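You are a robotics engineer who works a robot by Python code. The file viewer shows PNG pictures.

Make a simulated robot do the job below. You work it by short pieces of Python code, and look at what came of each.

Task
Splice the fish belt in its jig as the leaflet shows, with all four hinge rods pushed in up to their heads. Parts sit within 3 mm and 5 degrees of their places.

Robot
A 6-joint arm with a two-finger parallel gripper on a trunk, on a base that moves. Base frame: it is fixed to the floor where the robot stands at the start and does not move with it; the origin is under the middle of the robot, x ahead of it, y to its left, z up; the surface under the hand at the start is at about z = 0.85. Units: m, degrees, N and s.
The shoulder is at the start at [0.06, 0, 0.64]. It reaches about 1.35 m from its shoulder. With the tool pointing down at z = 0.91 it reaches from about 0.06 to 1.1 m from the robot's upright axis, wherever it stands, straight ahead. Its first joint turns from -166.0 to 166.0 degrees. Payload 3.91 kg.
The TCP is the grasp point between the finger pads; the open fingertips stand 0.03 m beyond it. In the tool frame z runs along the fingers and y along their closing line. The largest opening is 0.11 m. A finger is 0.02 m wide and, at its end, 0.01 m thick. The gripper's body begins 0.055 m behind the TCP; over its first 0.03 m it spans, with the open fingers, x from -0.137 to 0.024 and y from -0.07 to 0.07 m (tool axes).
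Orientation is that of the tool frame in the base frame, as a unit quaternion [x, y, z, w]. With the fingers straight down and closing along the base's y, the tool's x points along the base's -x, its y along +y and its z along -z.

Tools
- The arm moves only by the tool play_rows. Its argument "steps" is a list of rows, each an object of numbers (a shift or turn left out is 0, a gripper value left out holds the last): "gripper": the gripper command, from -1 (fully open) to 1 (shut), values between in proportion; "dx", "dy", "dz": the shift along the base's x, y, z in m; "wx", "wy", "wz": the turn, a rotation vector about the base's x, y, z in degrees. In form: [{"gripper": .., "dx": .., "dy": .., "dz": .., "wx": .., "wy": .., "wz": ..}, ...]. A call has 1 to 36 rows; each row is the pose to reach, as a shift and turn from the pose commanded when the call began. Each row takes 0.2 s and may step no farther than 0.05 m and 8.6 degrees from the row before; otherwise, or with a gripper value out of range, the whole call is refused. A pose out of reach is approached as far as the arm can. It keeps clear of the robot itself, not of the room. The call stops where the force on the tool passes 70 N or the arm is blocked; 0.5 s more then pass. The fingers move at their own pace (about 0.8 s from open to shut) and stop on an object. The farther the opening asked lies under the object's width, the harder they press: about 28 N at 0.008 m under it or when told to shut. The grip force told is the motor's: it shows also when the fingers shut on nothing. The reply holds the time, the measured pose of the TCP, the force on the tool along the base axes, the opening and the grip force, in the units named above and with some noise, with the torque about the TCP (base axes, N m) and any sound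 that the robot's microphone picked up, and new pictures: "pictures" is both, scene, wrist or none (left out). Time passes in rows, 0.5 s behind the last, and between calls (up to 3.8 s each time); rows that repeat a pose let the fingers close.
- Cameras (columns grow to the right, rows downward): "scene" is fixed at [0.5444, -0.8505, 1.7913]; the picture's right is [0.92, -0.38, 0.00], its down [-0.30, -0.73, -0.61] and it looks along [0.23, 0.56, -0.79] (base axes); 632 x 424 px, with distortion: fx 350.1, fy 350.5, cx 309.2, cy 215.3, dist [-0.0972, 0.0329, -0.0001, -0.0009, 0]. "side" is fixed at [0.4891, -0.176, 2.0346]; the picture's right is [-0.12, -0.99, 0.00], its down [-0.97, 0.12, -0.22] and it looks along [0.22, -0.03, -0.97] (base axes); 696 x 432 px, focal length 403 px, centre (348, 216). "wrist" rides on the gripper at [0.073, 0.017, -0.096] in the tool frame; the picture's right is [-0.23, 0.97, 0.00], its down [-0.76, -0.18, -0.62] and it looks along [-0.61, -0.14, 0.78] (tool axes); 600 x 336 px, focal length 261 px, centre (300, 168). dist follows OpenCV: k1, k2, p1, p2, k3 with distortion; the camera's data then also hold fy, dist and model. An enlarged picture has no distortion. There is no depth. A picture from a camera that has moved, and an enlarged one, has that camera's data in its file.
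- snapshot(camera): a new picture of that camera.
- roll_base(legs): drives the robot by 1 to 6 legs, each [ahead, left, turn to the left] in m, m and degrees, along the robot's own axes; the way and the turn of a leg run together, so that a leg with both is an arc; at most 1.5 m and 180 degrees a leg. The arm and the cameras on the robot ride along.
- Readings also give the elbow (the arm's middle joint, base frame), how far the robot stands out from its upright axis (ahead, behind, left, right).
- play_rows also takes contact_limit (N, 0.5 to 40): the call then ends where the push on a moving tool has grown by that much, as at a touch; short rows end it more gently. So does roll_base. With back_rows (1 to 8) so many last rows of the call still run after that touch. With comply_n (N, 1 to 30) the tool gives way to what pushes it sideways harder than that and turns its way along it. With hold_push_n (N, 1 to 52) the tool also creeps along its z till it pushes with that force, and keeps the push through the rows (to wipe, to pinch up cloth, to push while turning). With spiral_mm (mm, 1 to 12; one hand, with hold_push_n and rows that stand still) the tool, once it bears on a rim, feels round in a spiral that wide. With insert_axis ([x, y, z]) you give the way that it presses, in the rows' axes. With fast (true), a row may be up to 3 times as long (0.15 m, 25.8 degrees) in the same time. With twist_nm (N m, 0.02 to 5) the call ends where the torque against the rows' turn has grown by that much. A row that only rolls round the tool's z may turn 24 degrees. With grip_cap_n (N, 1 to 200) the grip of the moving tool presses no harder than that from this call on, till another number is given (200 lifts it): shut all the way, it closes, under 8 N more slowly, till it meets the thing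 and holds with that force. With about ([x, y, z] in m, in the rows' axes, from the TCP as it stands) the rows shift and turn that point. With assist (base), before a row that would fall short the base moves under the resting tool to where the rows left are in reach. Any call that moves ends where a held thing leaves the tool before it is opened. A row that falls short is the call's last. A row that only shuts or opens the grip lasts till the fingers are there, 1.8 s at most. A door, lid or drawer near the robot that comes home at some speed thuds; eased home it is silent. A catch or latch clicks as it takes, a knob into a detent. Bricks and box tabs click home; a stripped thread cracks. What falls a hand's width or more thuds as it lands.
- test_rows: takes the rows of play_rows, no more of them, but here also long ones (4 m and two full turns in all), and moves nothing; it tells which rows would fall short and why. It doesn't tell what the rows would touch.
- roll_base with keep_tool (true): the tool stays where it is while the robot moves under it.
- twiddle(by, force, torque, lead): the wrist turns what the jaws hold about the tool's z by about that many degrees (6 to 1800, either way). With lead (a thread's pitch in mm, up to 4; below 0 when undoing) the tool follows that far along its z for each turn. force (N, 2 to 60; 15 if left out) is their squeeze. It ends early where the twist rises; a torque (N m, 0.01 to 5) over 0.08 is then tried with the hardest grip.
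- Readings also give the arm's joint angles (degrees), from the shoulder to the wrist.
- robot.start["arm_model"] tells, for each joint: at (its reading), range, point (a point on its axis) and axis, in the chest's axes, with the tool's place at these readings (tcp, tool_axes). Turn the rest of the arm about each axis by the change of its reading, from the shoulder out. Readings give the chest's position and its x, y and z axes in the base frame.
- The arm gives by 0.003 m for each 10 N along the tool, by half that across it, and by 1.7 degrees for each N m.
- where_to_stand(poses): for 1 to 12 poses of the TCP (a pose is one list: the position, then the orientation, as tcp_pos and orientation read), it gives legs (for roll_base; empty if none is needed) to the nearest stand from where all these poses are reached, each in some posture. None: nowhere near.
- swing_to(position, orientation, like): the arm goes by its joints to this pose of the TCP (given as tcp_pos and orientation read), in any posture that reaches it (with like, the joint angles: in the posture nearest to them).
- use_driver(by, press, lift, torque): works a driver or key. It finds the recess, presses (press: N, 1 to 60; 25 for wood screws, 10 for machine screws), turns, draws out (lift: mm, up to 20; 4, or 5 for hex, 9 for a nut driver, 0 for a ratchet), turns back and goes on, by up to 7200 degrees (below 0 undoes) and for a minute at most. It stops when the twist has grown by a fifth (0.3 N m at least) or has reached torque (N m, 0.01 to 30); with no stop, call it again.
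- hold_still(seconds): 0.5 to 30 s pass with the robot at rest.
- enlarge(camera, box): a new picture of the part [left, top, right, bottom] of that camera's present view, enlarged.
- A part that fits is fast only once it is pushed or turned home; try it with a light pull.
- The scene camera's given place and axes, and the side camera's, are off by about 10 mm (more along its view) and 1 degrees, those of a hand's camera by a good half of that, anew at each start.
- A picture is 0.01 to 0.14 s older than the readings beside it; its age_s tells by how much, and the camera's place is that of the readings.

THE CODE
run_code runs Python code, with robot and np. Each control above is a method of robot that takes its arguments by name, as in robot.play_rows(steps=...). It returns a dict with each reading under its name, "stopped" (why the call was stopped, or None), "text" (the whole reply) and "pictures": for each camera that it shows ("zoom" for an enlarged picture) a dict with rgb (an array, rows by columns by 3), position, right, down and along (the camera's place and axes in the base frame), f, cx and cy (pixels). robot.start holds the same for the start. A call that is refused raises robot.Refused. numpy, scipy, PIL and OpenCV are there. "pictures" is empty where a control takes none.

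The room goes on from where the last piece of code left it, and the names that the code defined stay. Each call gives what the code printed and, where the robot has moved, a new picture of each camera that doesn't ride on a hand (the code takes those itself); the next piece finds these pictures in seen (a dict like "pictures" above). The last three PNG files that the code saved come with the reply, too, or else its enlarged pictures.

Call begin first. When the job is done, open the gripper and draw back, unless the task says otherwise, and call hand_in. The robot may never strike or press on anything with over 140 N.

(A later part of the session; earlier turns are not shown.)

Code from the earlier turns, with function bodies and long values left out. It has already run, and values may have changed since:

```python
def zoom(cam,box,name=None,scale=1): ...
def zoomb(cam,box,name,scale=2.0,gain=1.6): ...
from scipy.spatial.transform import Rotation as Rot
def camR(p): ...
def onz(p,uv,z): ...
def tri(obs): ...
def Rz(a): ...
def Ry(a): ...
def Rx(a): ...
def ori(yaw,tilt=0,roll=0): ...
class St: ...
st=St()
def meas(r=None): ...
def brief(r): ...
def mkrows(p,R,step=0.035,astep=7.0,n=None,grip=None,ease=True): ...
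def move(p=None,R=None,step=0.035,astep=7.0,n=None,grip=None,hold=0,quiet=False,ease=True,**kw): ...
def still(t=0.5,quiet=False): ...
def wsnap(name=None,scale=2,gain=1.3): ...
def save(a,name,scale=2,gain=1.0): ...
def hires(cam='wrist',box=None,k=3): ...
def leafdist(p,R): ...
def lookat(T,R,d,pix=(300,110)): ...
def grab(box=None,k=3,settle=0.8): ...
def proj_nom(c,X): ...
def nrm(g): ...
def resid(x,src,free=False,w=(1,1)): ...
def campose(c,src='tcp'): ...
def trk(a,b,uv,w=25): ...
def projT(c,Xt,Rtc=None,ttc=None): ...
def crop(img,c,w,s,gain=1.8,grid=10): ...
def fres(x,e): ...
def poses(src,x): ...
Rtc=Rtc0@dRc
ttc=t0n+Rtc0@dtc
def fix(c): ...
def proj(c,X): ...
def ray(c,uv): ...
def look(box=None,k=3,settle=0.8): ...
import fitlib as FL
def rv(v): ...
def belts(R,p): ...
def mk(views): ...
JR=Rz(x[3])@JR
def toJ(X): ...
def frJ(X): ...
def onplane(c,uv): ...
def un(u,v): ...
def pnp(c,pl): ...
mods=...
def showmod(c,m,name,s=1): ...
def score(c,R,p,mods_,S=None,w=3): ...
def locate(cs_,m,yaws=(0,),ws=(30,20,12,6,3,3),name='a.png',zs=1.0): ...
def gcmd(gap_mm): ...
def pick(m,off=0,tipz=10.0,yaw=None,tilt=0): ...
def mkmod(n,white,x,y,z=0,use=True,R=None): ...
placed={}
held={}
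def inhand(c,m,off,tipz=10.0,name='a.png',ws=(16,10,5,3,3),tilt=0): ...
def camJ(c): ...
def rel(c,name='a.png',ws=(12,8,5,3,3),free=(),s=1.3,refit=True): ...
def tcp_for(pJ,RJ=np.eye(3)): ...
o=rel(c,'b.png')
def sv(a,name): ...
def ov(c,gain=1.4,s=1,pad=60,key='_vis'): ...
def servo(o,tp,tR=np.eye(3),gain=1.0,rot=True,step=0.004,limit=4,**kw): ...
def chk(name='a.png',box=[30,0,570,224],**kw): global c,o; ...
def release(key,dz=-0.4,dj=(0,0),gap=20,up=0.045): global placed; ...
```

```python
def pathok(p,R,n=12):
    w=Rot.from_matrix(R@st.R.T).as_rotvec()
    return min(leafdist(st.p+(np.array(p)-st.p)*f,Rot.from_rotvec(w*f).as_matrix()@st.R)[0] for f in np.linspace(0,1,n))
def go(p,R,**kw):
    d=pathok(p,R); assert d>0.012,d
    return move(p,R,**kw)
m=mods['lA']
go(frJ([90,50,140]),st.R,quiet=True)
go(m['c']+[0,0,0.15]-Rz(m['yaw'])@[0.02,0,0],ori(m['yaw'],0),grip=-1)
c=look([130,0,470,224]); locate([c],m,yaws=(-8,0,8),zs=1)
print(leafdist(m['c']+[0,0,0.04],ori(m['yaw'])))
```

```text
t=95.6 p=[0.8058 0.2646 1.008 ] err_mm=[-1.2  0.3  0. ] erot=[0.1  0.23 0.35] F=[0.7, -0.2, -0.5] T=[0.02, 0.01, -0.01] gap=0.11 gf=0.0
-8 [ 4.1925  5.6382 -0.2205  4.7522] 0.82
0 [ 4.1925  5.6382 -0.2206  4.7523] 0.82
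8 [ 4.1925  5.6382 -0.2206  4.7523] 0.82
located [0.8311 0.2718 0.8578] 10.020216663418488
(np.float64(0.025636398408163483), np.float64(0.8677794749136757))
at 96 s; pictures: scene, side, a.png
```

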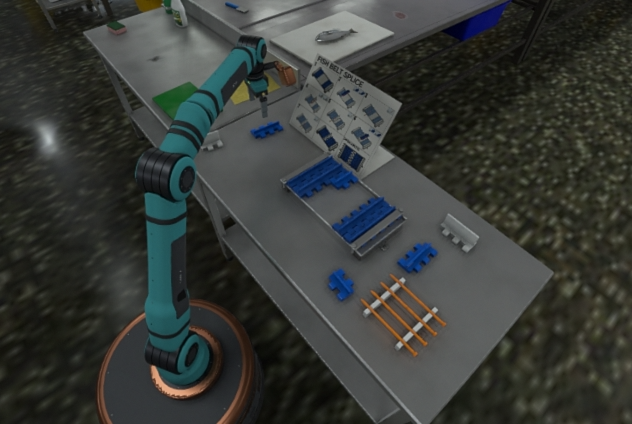

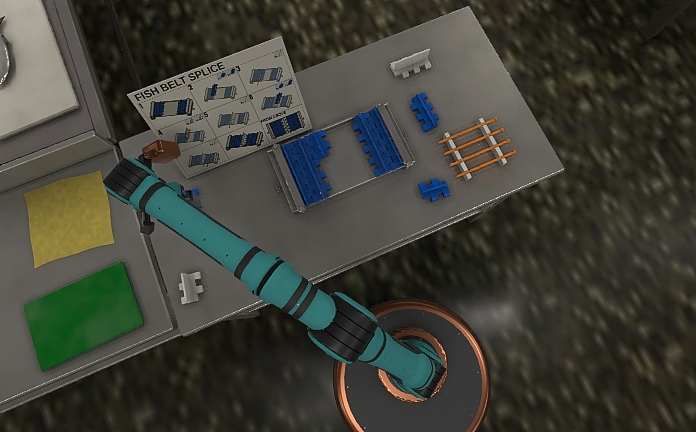

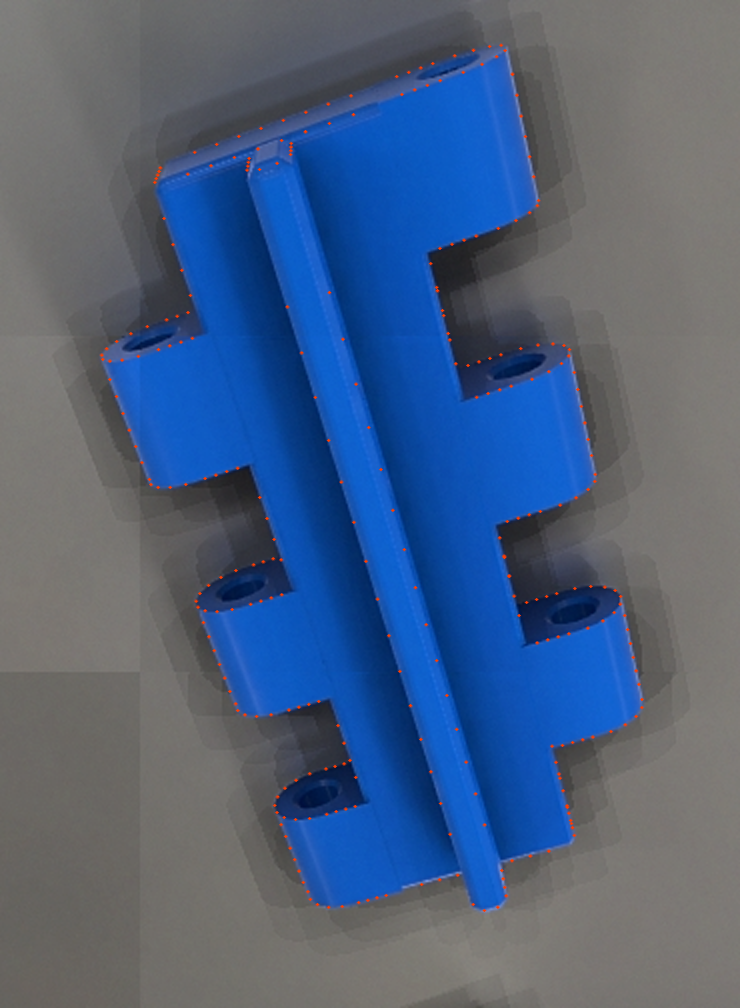

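```python
r=pick(m,off=-3)
assert not r['stopped']
move(st.p+[0,0,0.03],step=0.01)
c=look([130,0,470,224]); inhand(c,m,-3)
go(st.p+[-0.02,0,0.09],st.R,quiet=True)
p,R=tcp_for([60,50,80]); go(p,R)
p,R=tcp_for([60,49.3,30]); go(p,R,step=0.015,contact_limit=5)
chk('b.png')
```

```text
t=97.8 p=[0.828  0.2708 0.9273] err_mm=[-0.1 -0.5 -0.5] erot=[0.   0.   0.08] F=[-0.5, 0.6, -0.1] T=[0.01, 0.02, -0.01] gap=0.0258 gf=0.2
t=99.6 p=[0.8283 0.2713 0.8975] err_mm=[ 0.2  0.  -0.3] erot=[ 0.    0.   -0.04] F=[0.0, 0.8, 0.2] T=[0.0, 0.0, 0.0] gap=0.0258 gf=0.1
t=100.8 p=[0.8286 0.2716 0.8976] err_mm=[ 0.5  0.3 -0.2] erot=[ 0.    0.   -0.04] F=[-0.7, 0.7, -0.3] T=[-0.02, 0.02, 0.0] gap=0.005 gf=27.9 mF=[-0.3, 0.06, 0.04]
t=102.5 p=[0.8278 0.2721 0.9273] err_mm=[-0.3  0.8 -0.5] erot=[-0.01  0.11 -0.04] F=[0.6, -0.5, -1.1] T=[0.01, -0.03, -0.01] gap=0.005 gf=28.2
fit n 140 of 148 med 0.48 inl 0.92
inhand [-0.0993  0.1063  0.6512 -0.0862  0.191   0.0032] [0.0555 0.0428 0.1551 0.171  0.2012 0.0608]
t=108.0 p=[ 0.8761 -0.1617  1.0159] err_mm=[-0.1  1.1 -0.5] erot=[-0.02  0.17  0.35] F=[0.1, -0.9, -0.6] T=[0.01, -0.03, -0.02] gap=0.005 gf=27.8
t=110.5 p=[ 0.8758 -0.1611  0.9669] err_mm=[-0.6  2.4  0.5] erot=[-0.02  0.17  0.35] F=[-0.5, -0.1, -0.1] T=[0.0, -0.01, -0.01] gap=0.005 gf=27.8
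fit n 681 of 703 med 0.3 inl 0.88
cam corr [ 0.09 -0.37 -0.14  0.87  1.02 -0.42] hand corr [ 0.1  -0.   -0.14  0.04  0.03 -0.01]
held in jig [60.16 50.97 29.72] [0.14 0.34 0.32]
F [0.27, 0.12, -0.81] [0.8758, -0.1611, 0.9669]
at 111 s; pictures: scene, side, a.png, b.png
```

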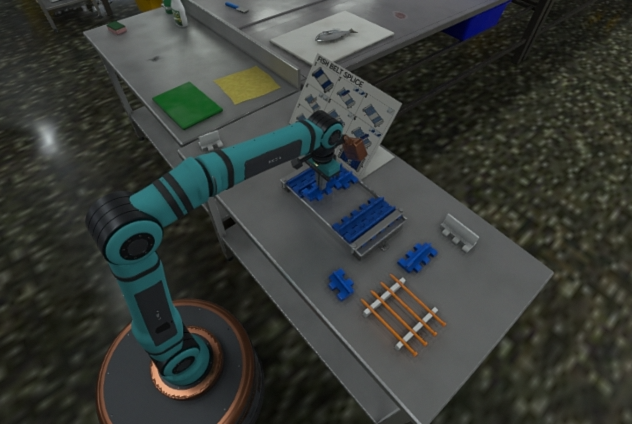

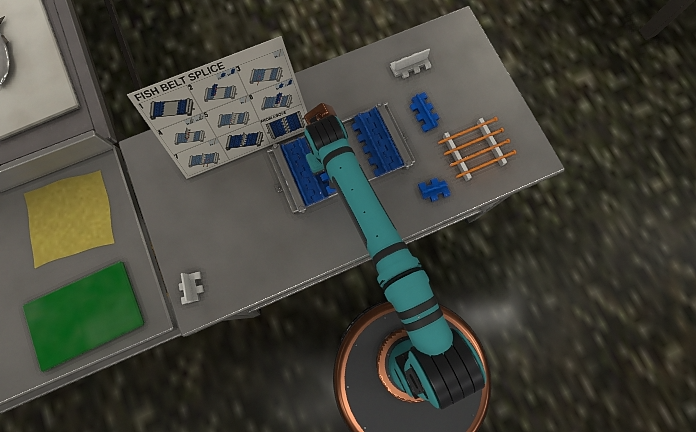

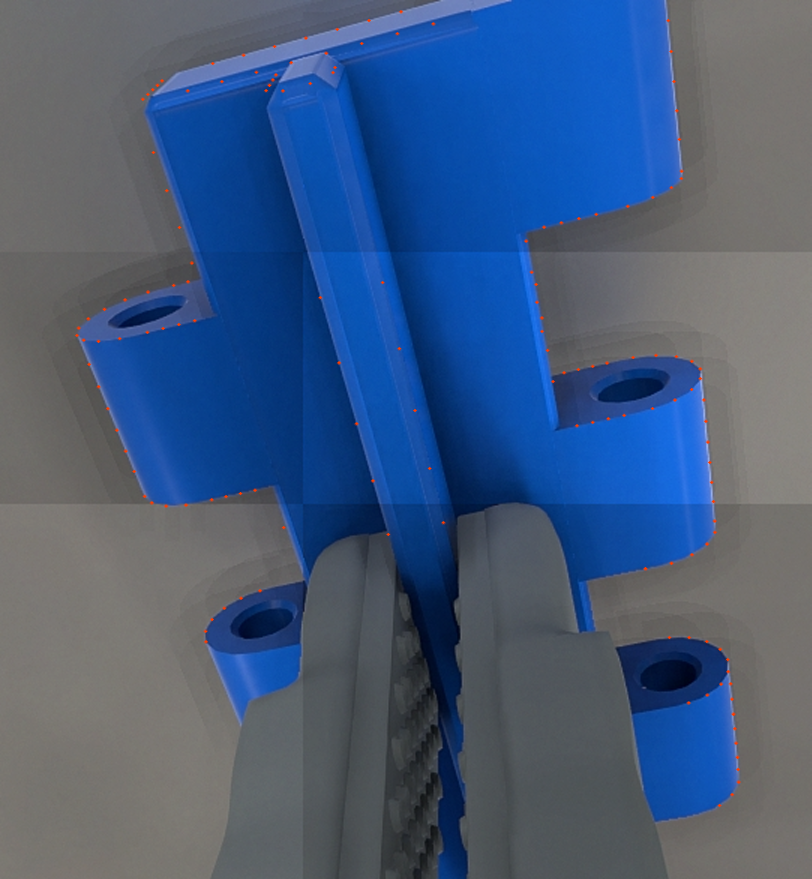

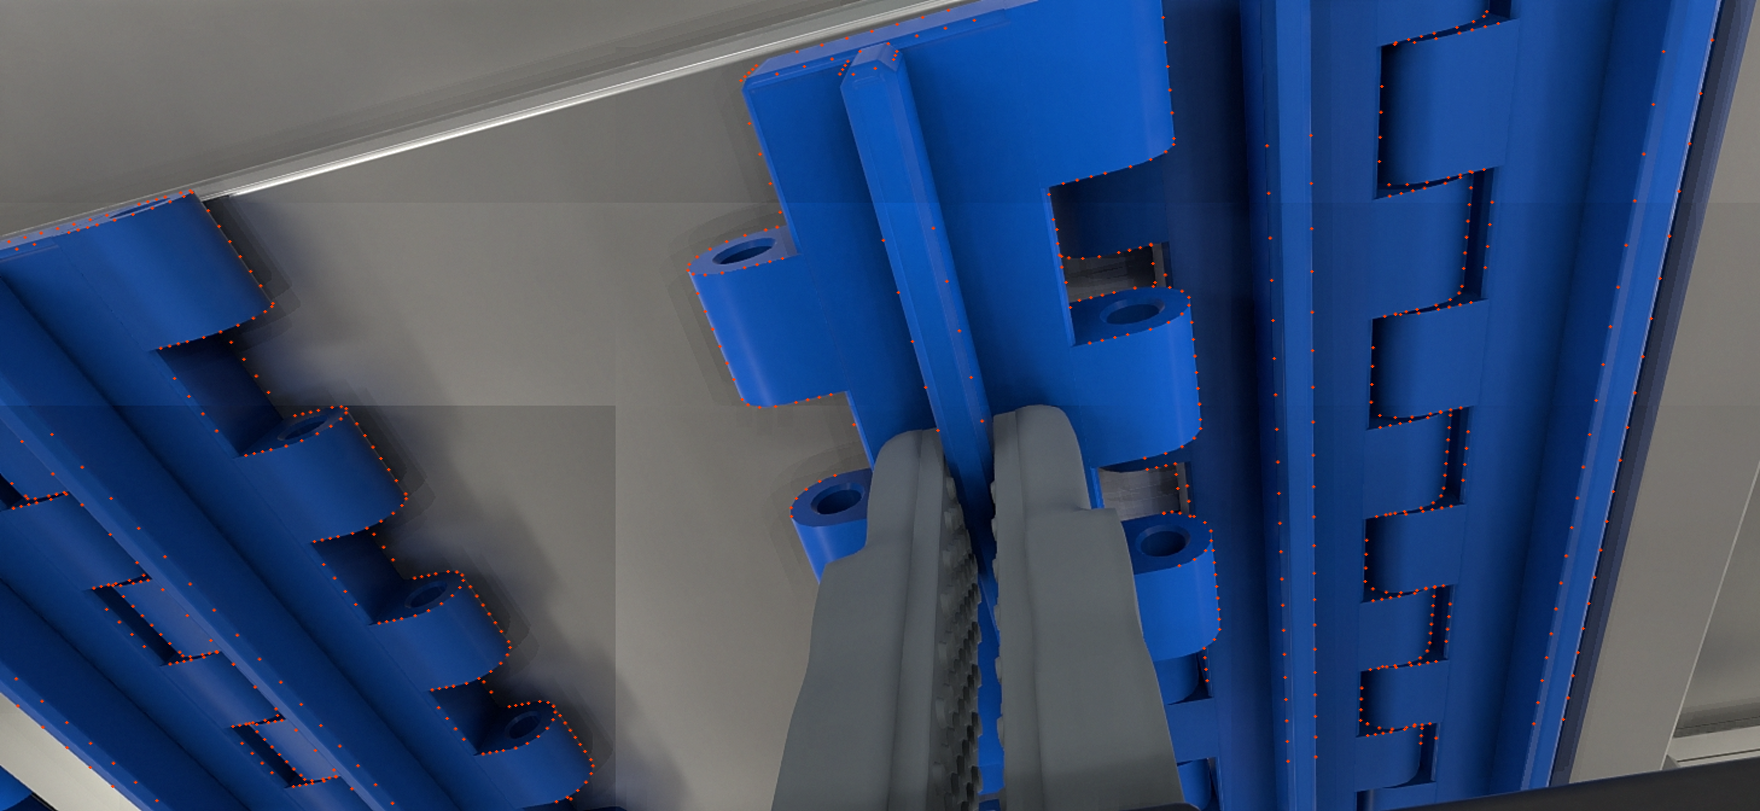

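```python
def lower(tx,ty,ay=0,tol=0.5,toly=0.8):
    for i in range(4):
        servo(o,[tx,ty+ay,18.5],gain=1.0 if i==0 else 0.7); chk(None)
        if abs(o['p'][0]-tx)<tol and abs(o['p'][1]-ty-ay)<toly: break
    r=servo(o,[tx,ty+ay,4],rot=False,step=0.003,gain=0.6); chk()
lower(60,50,-0.5)
```

```text
t=112.7 p=[ 0.8782 -0.1628  0.955 ] err_mm=[ 1.8  2.1 -0.2] erot=[-0.17  0.17  0.09] F=[0.5, -0.4, -1.0] T=[-0.02, 0.01, 0.02] gap=0.005 gf=27.4
fit n 617 of 647 med 0.33 inl 0.88
cam corr [ 0.41 -0.13 -0.17  0.3   1.23  0.17] hand corr [ 0.01 -0.   -0.02  0.02 -0.02 -0.01]
held in jig [61.15 49.42 18.02] [-0.17  0.03 -0.2 ]
F [0.06, -0.02, -0.92] [0.8782, -0.1628, 0.9552]
t=114.0 p=[ 0.8764 -0.1644  0.9565] err_mm=[0.8 0.7 0.8] erot=[ 0.09 -0.02  0.06] F=[0.2, 0.0, -1.6] T=[0.02, -0.01, -0.03] gap=0.005 gf=27.8
fit n 629 of 653 med 0.34 inl 0.88
cam corr [ 0.15  0.44 -0.32  0.59  1.11 -0.47] hand corr [-0.03  0.01  0.04 -0.02  0.05  0.02]
held in jig [60.23 49.   18.43] [ 0.17 -0.19 -0.17]
F [0.24, -0.03, -1.15] [0.8765, -0.1643, 0.9563]
t=116.8 p=[ 0.8751 -0.1649  0.9409] err_mm=[-0.3 -0.  -0.4] erot=[ 0.09 -0.02  0.06] F=[1.0, -0.7, -1.5] T=[0.02, 0.03, 0.01] gap=0.005 gf=27.7
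fit n 518 of 551 med 0.35 inl 0.88
cam corr [ 0.78  0.46 -0.24  0.53  1.29 -0.23] hand corr [ 0.03 -0.04 -0.13 -0.06  0.05  0.02]
held in jig [58.96 49.21  3.74] [ 0.11 -0.13 -0.15]
F [-0.18, -0.12, -1.13] [0.8752, -0.1648, 0.9409]
at 118 s; pictures: scene, side, a.png
```

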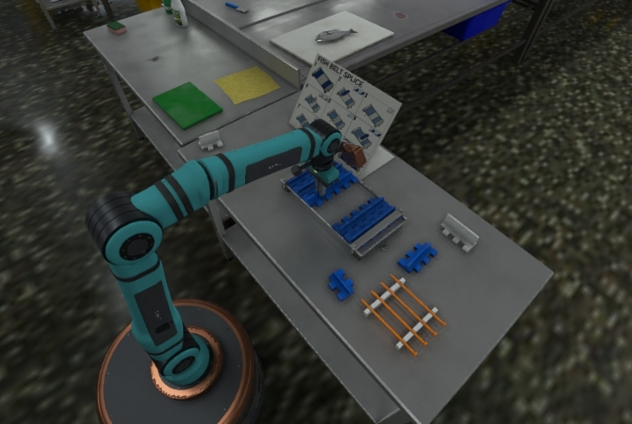

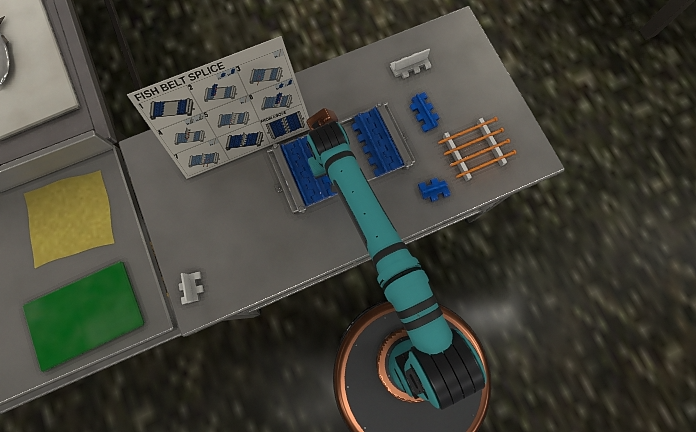

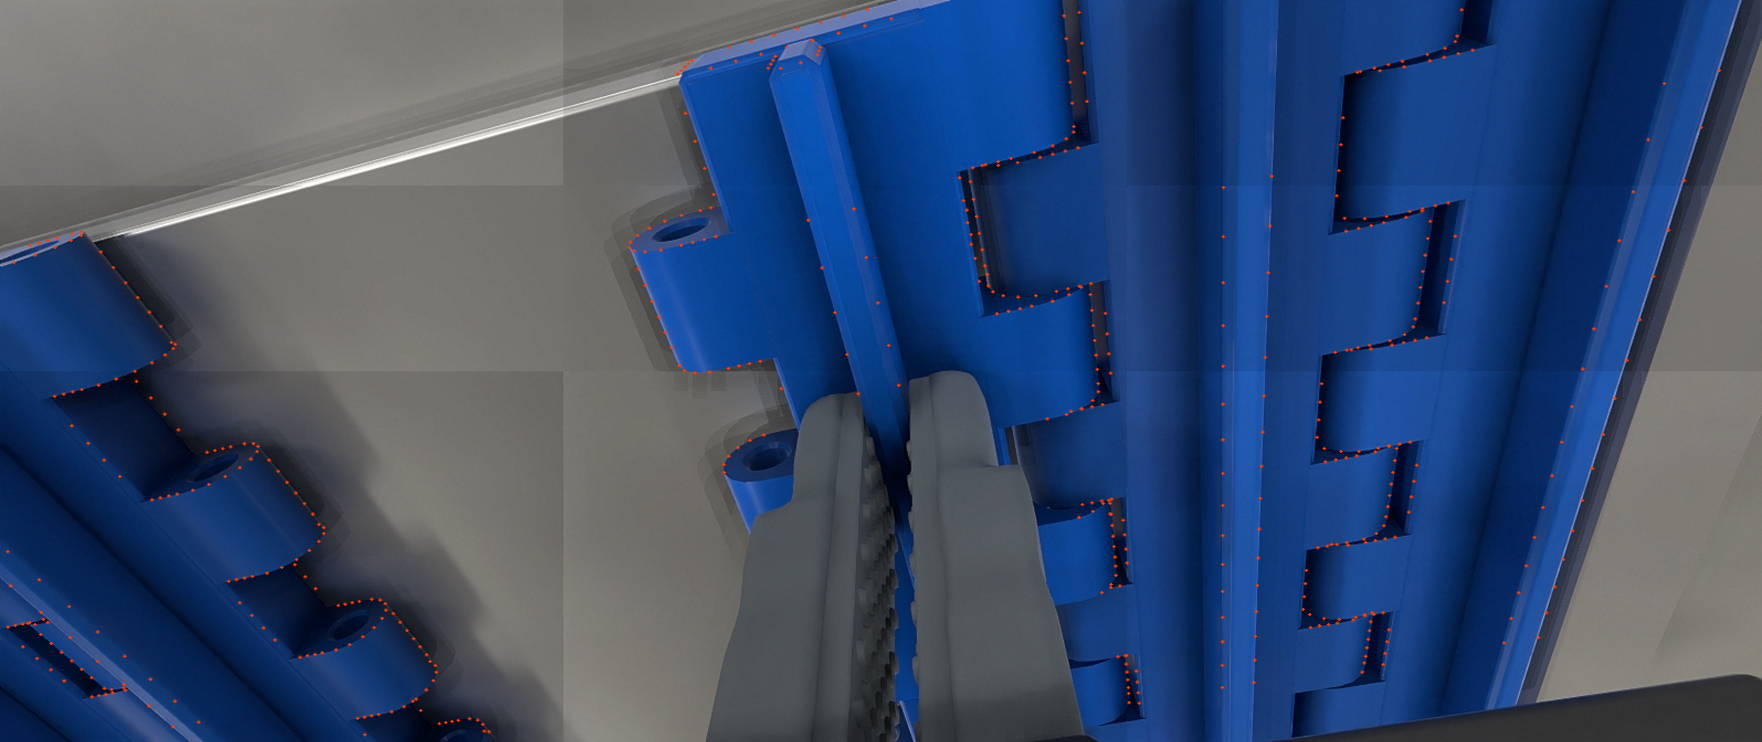

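```python
def settle(tx,ty,tol=0.45,n=4):
    for i in range(n):
        servo(o,[tx,ty,0.0 if i else 0.3],rot=True,gain=0.75,step=0.002,limit=7); chk(None)
        e=Rot.from_matrix(o['R']).as_rotvec(degrees=True)
        if abs(o['p'][0]-tx)<0.7 and abs(o['p'][1]-ty)<tol and o['p'][2]<1.0 and abs(e[2])<0.35: return True
    return False
ok=settle(60,50); print(ok)
if ok:
    release('r1l',dz=-0.3); chk(free=['r1s','r1l'])
```

```text
t=118.6 p=[ 0.8759 -0.1633  0.9379] err_mm=[-0.1  0.7  0.1] erot=[-0.07  0.1  -0.16] F=[0.4, 0.2, 0.1] T=[-0.03, 0.06, 0.03] gap=0.005 gf=27.9
fit n 508 of 533 med 0.32 inl 0.86
cam corr [-0.08 -0.27 -0.5   1.46  1.31  0.33] hand corr [ 0.07 -0.03 -0.06 -0.05 -0.14 -0.01]
held in jig [59.78 49.87  0.67] [ 0.02 -0.16 -0.16]
F [0.26, -0.42, 0.43] [0.876, -0.1632, 0.9379]
True
t=120.3 p=[ 0.876  -0.1632  0.9387] err_mm=[-0.   0.8  1.2] erot=[0.05 0.12 0.08] F=[0.3, 1.1, -1.2] T=[-0.01, 0.01, -0.02] gap=0.0203 gf=0.0 mF=[-0.11, 0.13, -0.09]
fit n 1036 of 1054 med 0.34 inl 0.92
cam corr [ 0.82  0.12 -0.63 -0.14  0.29 -0.75] hand corr [ 0. -0.  0.  0.  0. -0.]
r1s [160.39  49.8    0.16] [0.   0.   0.13]
r1l [59.96 49.86 -0.02] [ 0.    0.   -0.17]
F [-0.05, 0.16, 0.4] [0.8568, -0.1688, 0.9932]
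at 124 s; pictures: scene, side, a.png
```

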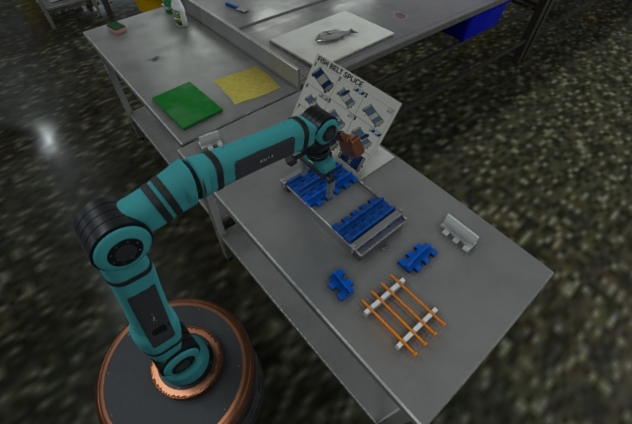

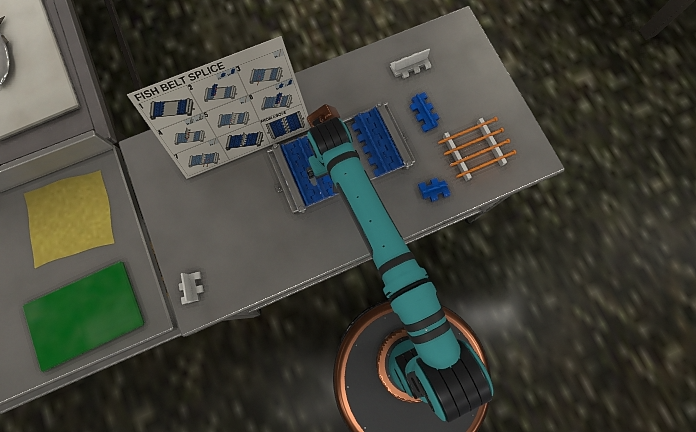

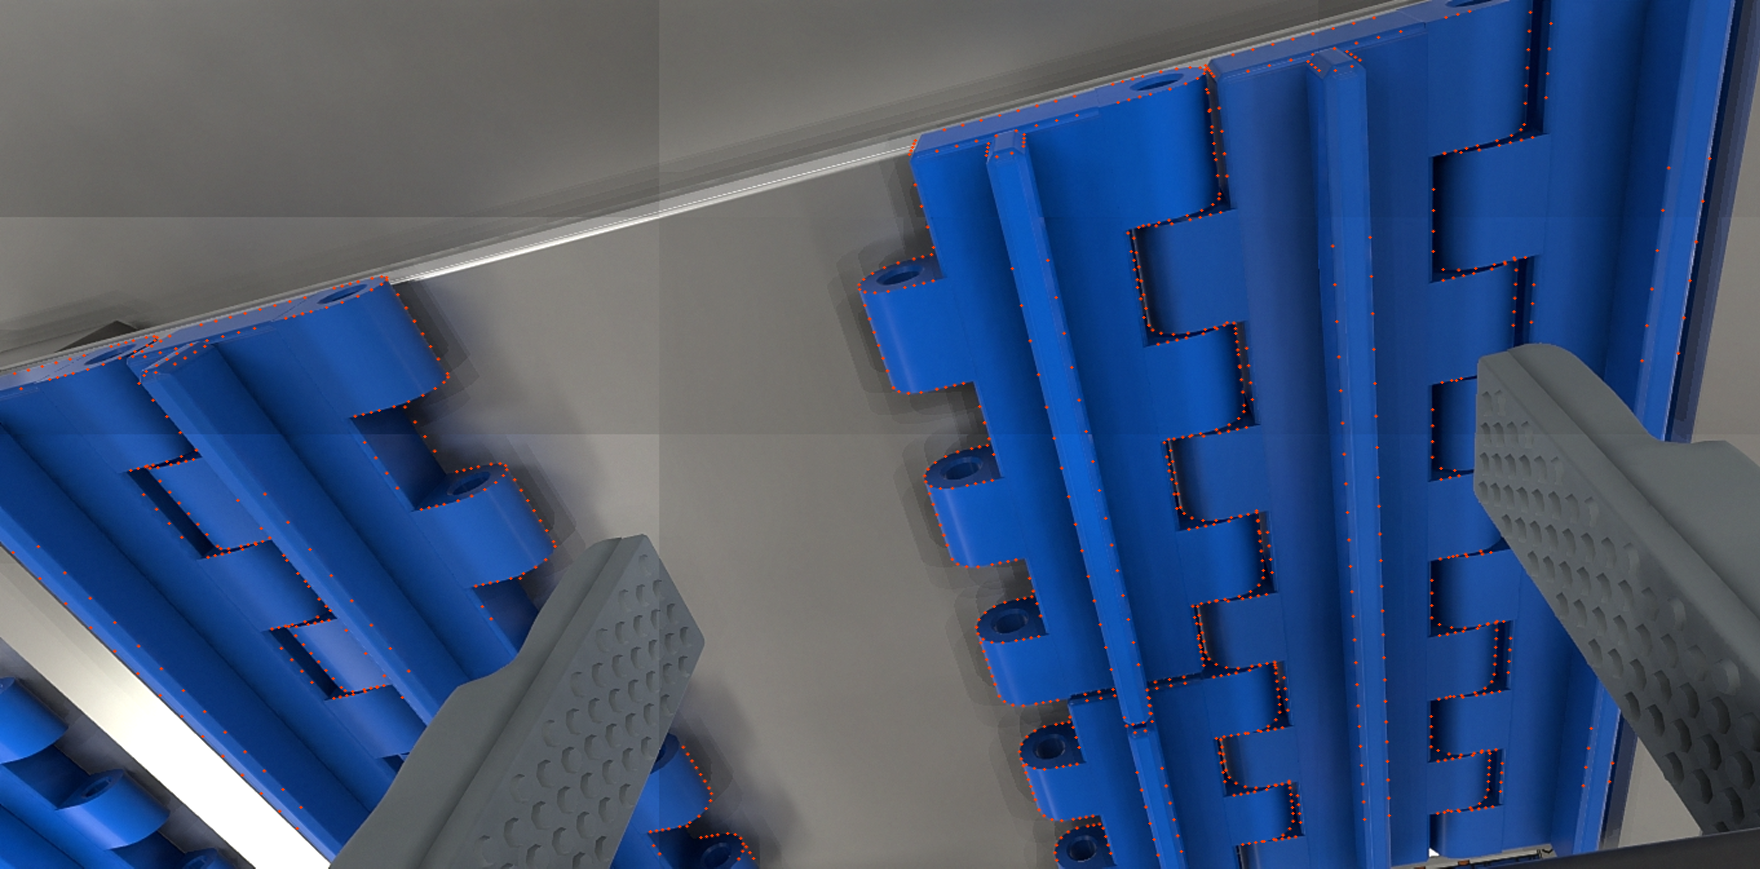

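```python
def test(p,R):
    dp=np.array(p)-st.p; w=Rot.from_matrix(R@st.R.T).as_rotvec(degrees=True)
    return robot.test_rows(steps=[dict(dx=dp[0],dy=dp[1],dz=dp[2],wx=w[0],wy=w[1],wz=w[2])])['text']
print(test([0.9,-0.68,0.90],ori(104,25)))
go(st.p+[0,0,0.06],st.R,quiet=True)
go([0.945,-0.66,1.04],ori(104,0))
rv1=look([0,0,600,260]); save(rv1['rgb'],'a.png',1,1.2)
go([0.965,-0.76,0.99],ori(104,25))
rv2=look([0,0,600,260]); save(rv2['rgb'],'b.png',1,1.2); print(st.last['joint angles'])
```

```text
every row is in reach
t=129.5 p=[ 0.9439 -0.6593  1.0406] err_mm=[-1.1  0.7  0.6] erot=[0.16 0.02 0.13] F=[-0.6, -0.5, 0.3] T=[0.0, -0.01, 0.01] gap=0.1099 gf=0.0
t=132.1 p=[ 0.9645 -0.7595  0.9907] err_mm=[-0.5  0.5  0.7] erot=[-0.    0.18  0.19] F=[0.7, -0.3, 0.5] T=[-0.03, -0.02, -0.01] gap=0.1099 gf=0.2
[33.4, 27.0, 0.0, 64.3, 17.3, 106.6, -135.0]
at 133 s; pictures: scene, side, a.png, b.png
```

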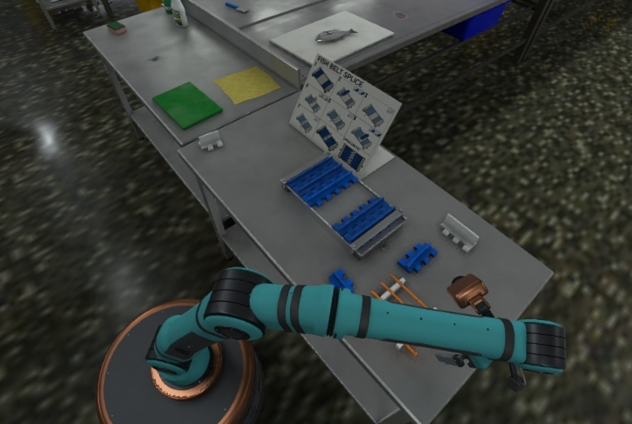

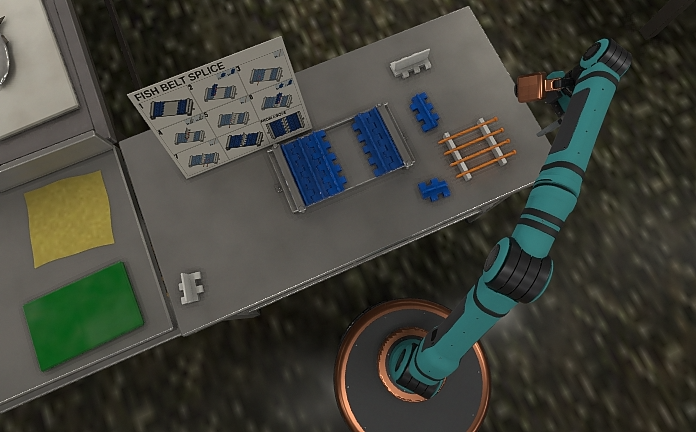

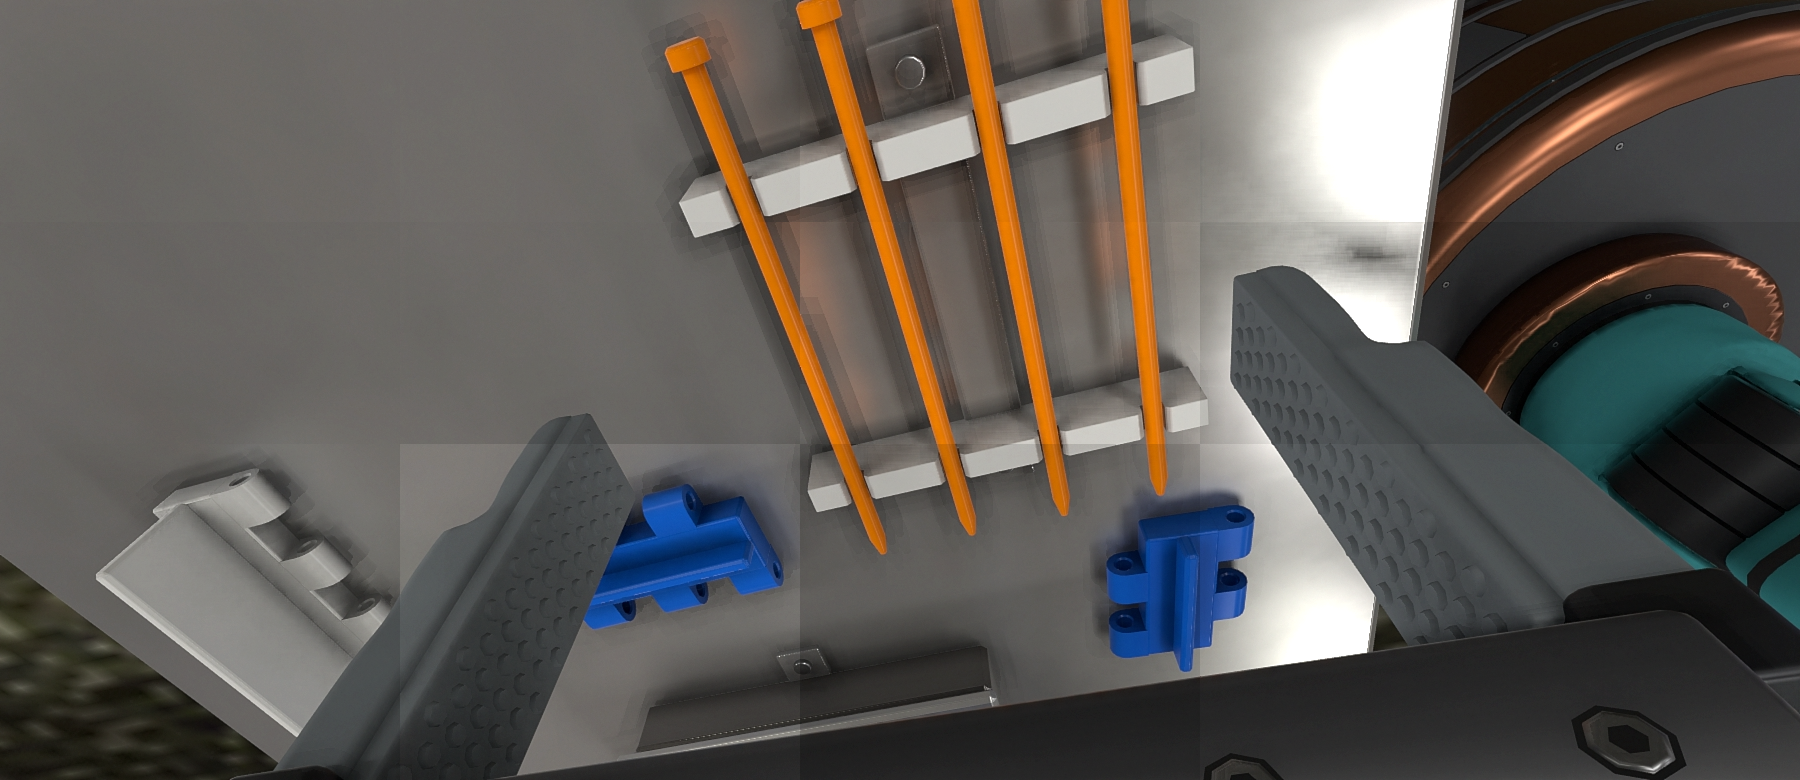

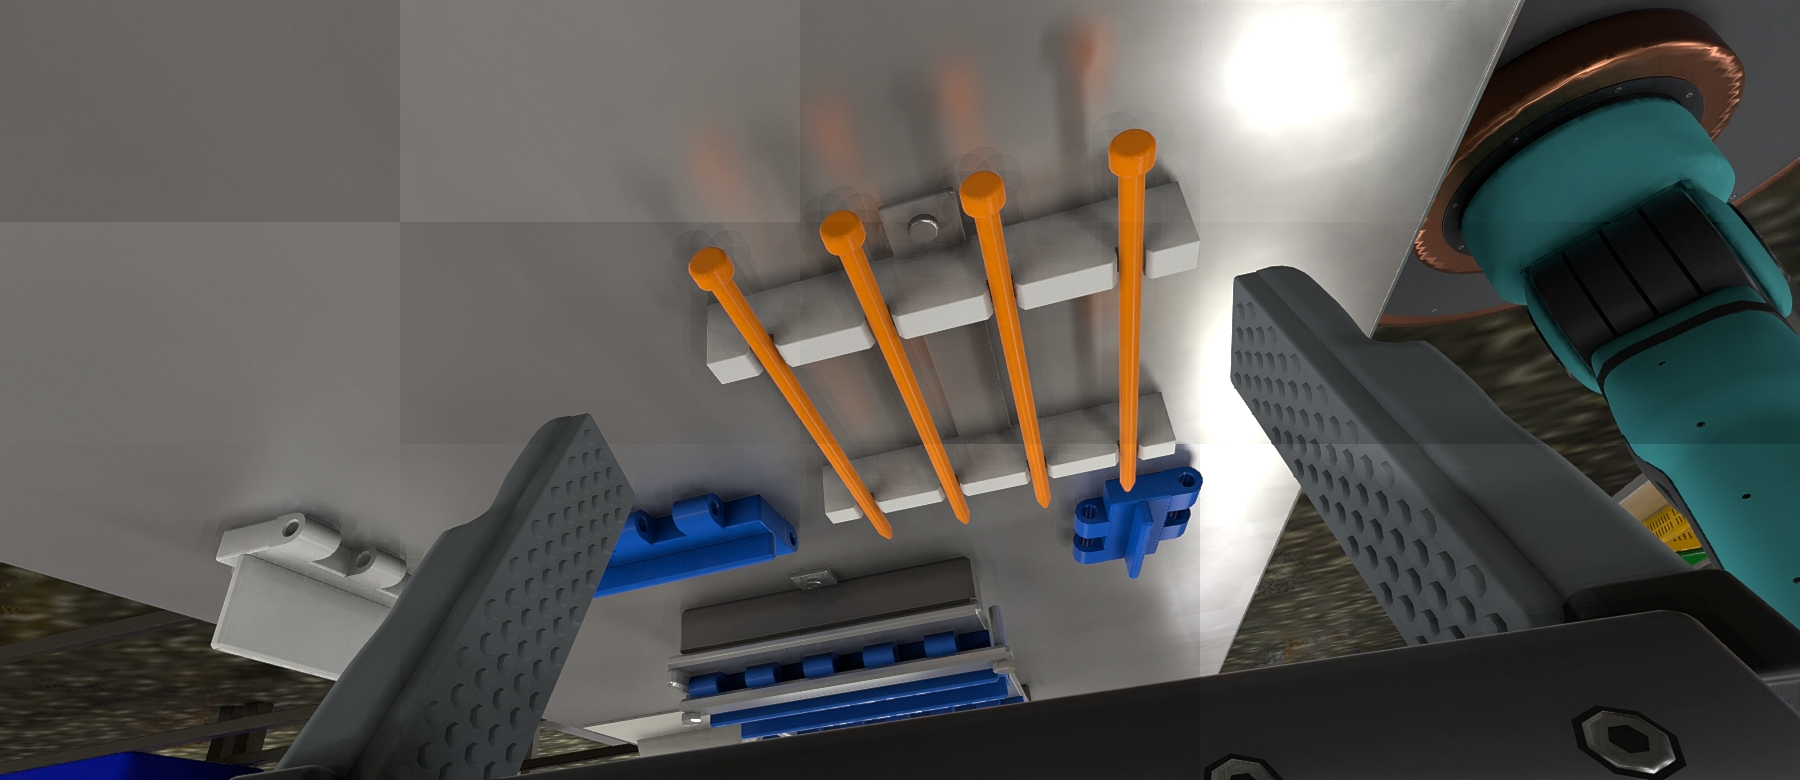

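```python
go([0.90,-0.665,1.03],ori(45,0))
rv3=look([0,0,600,260])
RS=dict(a=3.5,L=198.,tl=10.,ta=1.5,hr=6.,ht=6.)
def rod_edges(S,cam):
    E=[]; v=cam[1:]; D=np.linalg.norm(v); a0=np.arctan2(v[1],v[0])
    def sil(x0,r0,x1,r1,n):
        for sg in(1,-1):
            k=(r1-r0)/(x1-x0); rr=r0+k*(cam[0]-x0)
            aa=a0+sg*np.arccos(np.clip(rr/D,-1,1)); u=np.array([0,np.cos(aa),np.sin(aa)])
            E.append(FL.seg(u*r0+[x0,0,0],u*r1+[x1,0,0],n))
    for x0 in np.arange(0,5)*(S['L']-S['tl'])/5: sil(x0,S['a'],x0+(S['L']-S['tl'])/5,S['a'],10)
    sil(S['L']-S['tl'],S['a'],S['L'],S['ta'],5); sil(-S['ht'],S['hr'],0,S['hr'],4)
    a=np.linspace(0,2*np.pi,25)[:-1]
    for x,r_ in((-S['ht'],S['hr']-0.3),(0,S['hr']-0.2),(S['L'],S['ta'])):
        E.append((np.c_[np.full(24,x),r_*np.cos(a),r_*np.sin(a)],np.c_[np.zeros(24),-np.sin(a),np.cos(a)]))
    return np.vstack([e[0] for e in E]),np.vstack([e[1] for e in E])
def cylp(x0,x1,r0,r1=None):
    r1=r0 if r1 is None else r1; k=(r1-r0)/(x1-x0); pl=[[1,0,0,x1],[-1,0,0,-x0]]
    for a in np.linspace(0,2*np.pi,13)[:-1]: pl.append(np.array([-k,np.cos(a),np.sin(a),r0*0.97-k*x0])/np.hypot(1,k))
    return np.array(pl,float)
def rodm(R,p,S=None,use=True):
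    S=S or RS
    return dict(R=R,p=np.array(p,float),edges=lambda cam:rod_edges(S,cam),prims=[cylp(-S['ht'],0,S['hr']),cylp(0,S['L']-S['tl'],S['a']),cylp(S['L']-S['tl'],S['L'],S['a'],S['ta'])],use=use,rod=True)
tips=[((882,552),(889,537)),((972,533),(966,521)),((1064,514),(1045,505)),((1160,493),(1128,489))]
rods=[]
for (a,b),hd in zip(tips,[(709,263),(840,225),(982,187),(1132,144)]):
    T,e=tri([(rv1,a),(rv2,b)]); print(T,e)
    rods.append([T,hd])
zr=np.mean([r_[0][2] for r_ in rods]); print(tri([(rv1,(685,45)),(rv2,(709,263))]))
save(rv3['rgb'],'a.png',1,1.2)
```

```text
t=135.7 p=[ 0.9009 -0.6637  1.0299] err_mm=[ 0.9  1.3 -0.1] erot=[-0.09  0.21  0.03] F=[0.9, 1.2, -0.2] T=[-0.02, -0.03, -0.01] gap=0.1099 gf=0.1
[ 0.9494 -0.5011  0.8753] [0.07, 0.07]
[ 0.9109 -0.5122  0.8747] [0.05, 0.05]
[ 0.8728 -0.5231  0.8744] [0.04, 0.04]
[ 0.8349 -0.5355  0.8752] [0.13, 0.13]
(array([ 1.0064, -0.6933,  0.8748]), [0.02, 0.02])
at 136 s; pictures: scene, side, a.png
```

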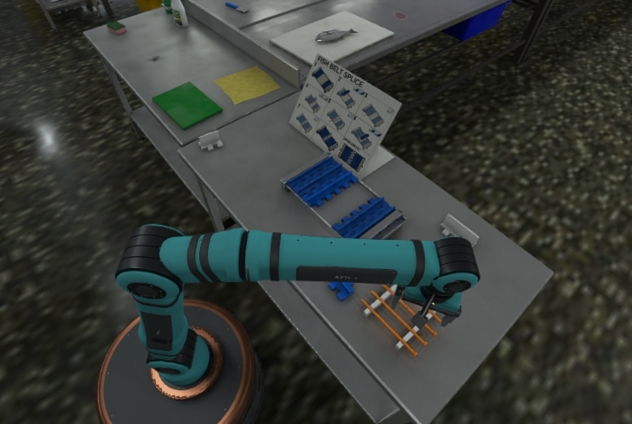

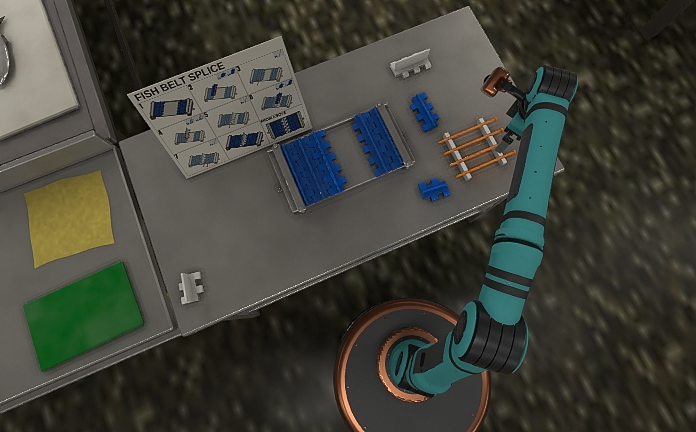

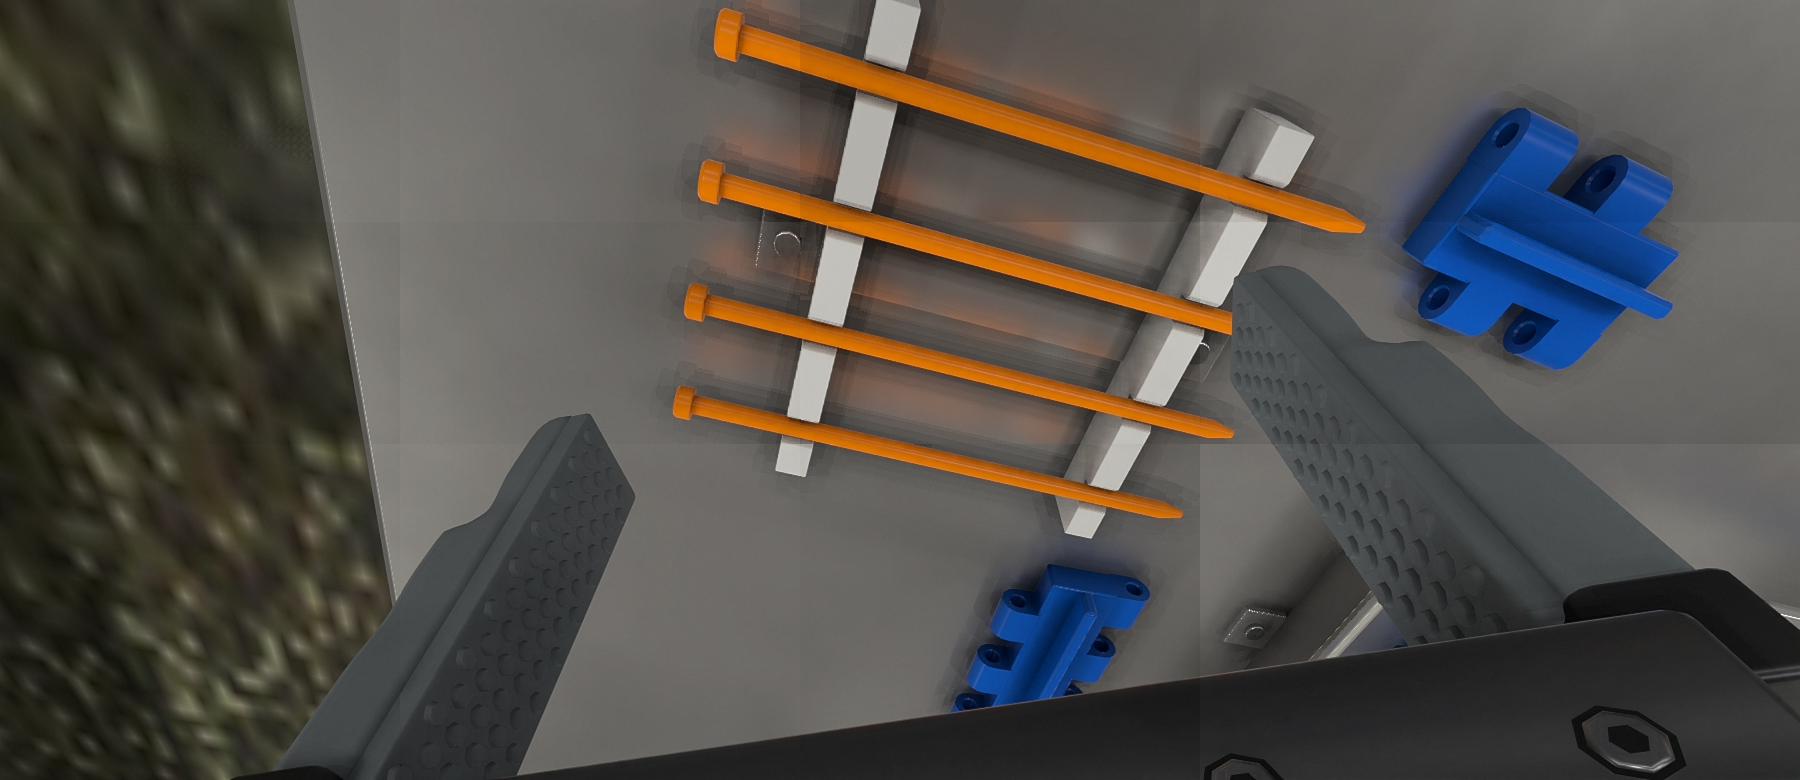

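```python
RS.update(L=195.,hr=5.7,ht=6.)
rod0=[]
for T,hd in rods:
    Hd=onz(rv2,hd,0.875); d=T-Hd; yaw=np.degrees(np.arctan2(d[1],d[0])); rod0.append((Hd*1000+Rz(yaw)@[6,0,0],yaw)); print(Hd,yaw,np.linalg.norm(d))
rvs=[rv1,rv2,rv3]; rk=list(RS)
def scene(x,vi):
    S={k:RS[k]+x[i] for i,k in enumerate(rk)}; c=rvs[vi]; d=x[24+6*vi:30+6*vi]
    ms=[rodm(Rz(y+x[10+4*i+2]/2)@Ry(x[6]),p+[x[10+4*i],x[10+4*i+1],x[7]],S) for i,(p,y) in enumerate(rod0)]
    return rv(d[:3]/10)@c['R'],c['p']*1000+d[3:],ms,S
def scene(x,vi):
    S={k:RS[k]+x[i] for i,k in enumerate(rk)}; c=rvs[vi]; d=x[20+6*vi:26+6*vi]
    ms=[rodm(Rz(y+x[8+3*i+2]/2)@Ry(x[6]/2),p+[x[8+3*i],x[8+3*i+1],x[7]],S) for i,(p,y) in enumerate(rod0)]
    return rv(d[:3]/10)@c['R'],c['p']*1000+d[3:],ms,S
x,sd=FL.fit(scene,np.zeros(38),rvs,ws=(10,6,4,3,2),prior=lambda x:np.r_[x[:6]/3,x[20:]*3],Rtc=Rtc,ttc=ttc,thr=1.2)
_,_,rodsW,S_=scene(x,0); print(S_,x[6]/2); print(x[20:].reshape(-1,6))
for m in rodsW: print(m['p'],np.degrees(np.arctan2(m['R'][1,0],m['R'][0,0])))
sv(FL.overlay(rv3,1.2,2.2,30),'a.png')
m=rodsW[3]
for uv in[(857,92),(897,101),(866,58),(907,69)]: print((onz(rv3,uv,0.879)*1000-m['p'])@m['R'])
```

```text
[ 1.0063 -0.6935  0.875 ] 106.4797613931301 0.20065766412174682
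[ 0.9687 -0.7055  0.875 ] 106.65746678550161 0.20174615770737092
[ 0.9306 -0.7165  0.875 ] 106.63458520512474 0.20187613655379924
[ 0.893  -0.7283  0.875 ] 106.77049401757067 0.2013031888811391
fit n 1747 of 1843 med 0.28 inl 0.98
{'a': np.float64(3.4001547281367976), 'L': np.float64(195.51944010141557), 'tl': np.float64(8.764823329857656), 'ta': np.float64(1.583985105913034), 'hr': np.float64(5.660271629912101), 'ht': np.float64(5.9062904087718975)} 0.07027065693281499
[[ 0.1131  0.0994 -0.1621  0.0316  0.2444 -0.222 ]
 [-0.1219 -0.1539  0.2011 -0.0297  0.0169 -0.1406]
 [-0.0014 -0.1494 -0.0766 -0.0018 -0.2639  0.3928]]
[1005.5763 -687.9922  874.3691] 106.71404304710974
[ 967.3555 -699.4182  874.3691] 106.70536012808812
[ 929.2752 -710.909   874.3691] 106.71560692406794
[ 891.1098 -722.3696  874.3691] 106.73239246676077
[34.2271 -3.4941  4.6729]
[45.5343 -2.7446  4.6868]
[34.653   5.2205  4.6734]
[46.0902  5.6151  4.6875]
at 136 s; pictures: a.png
```

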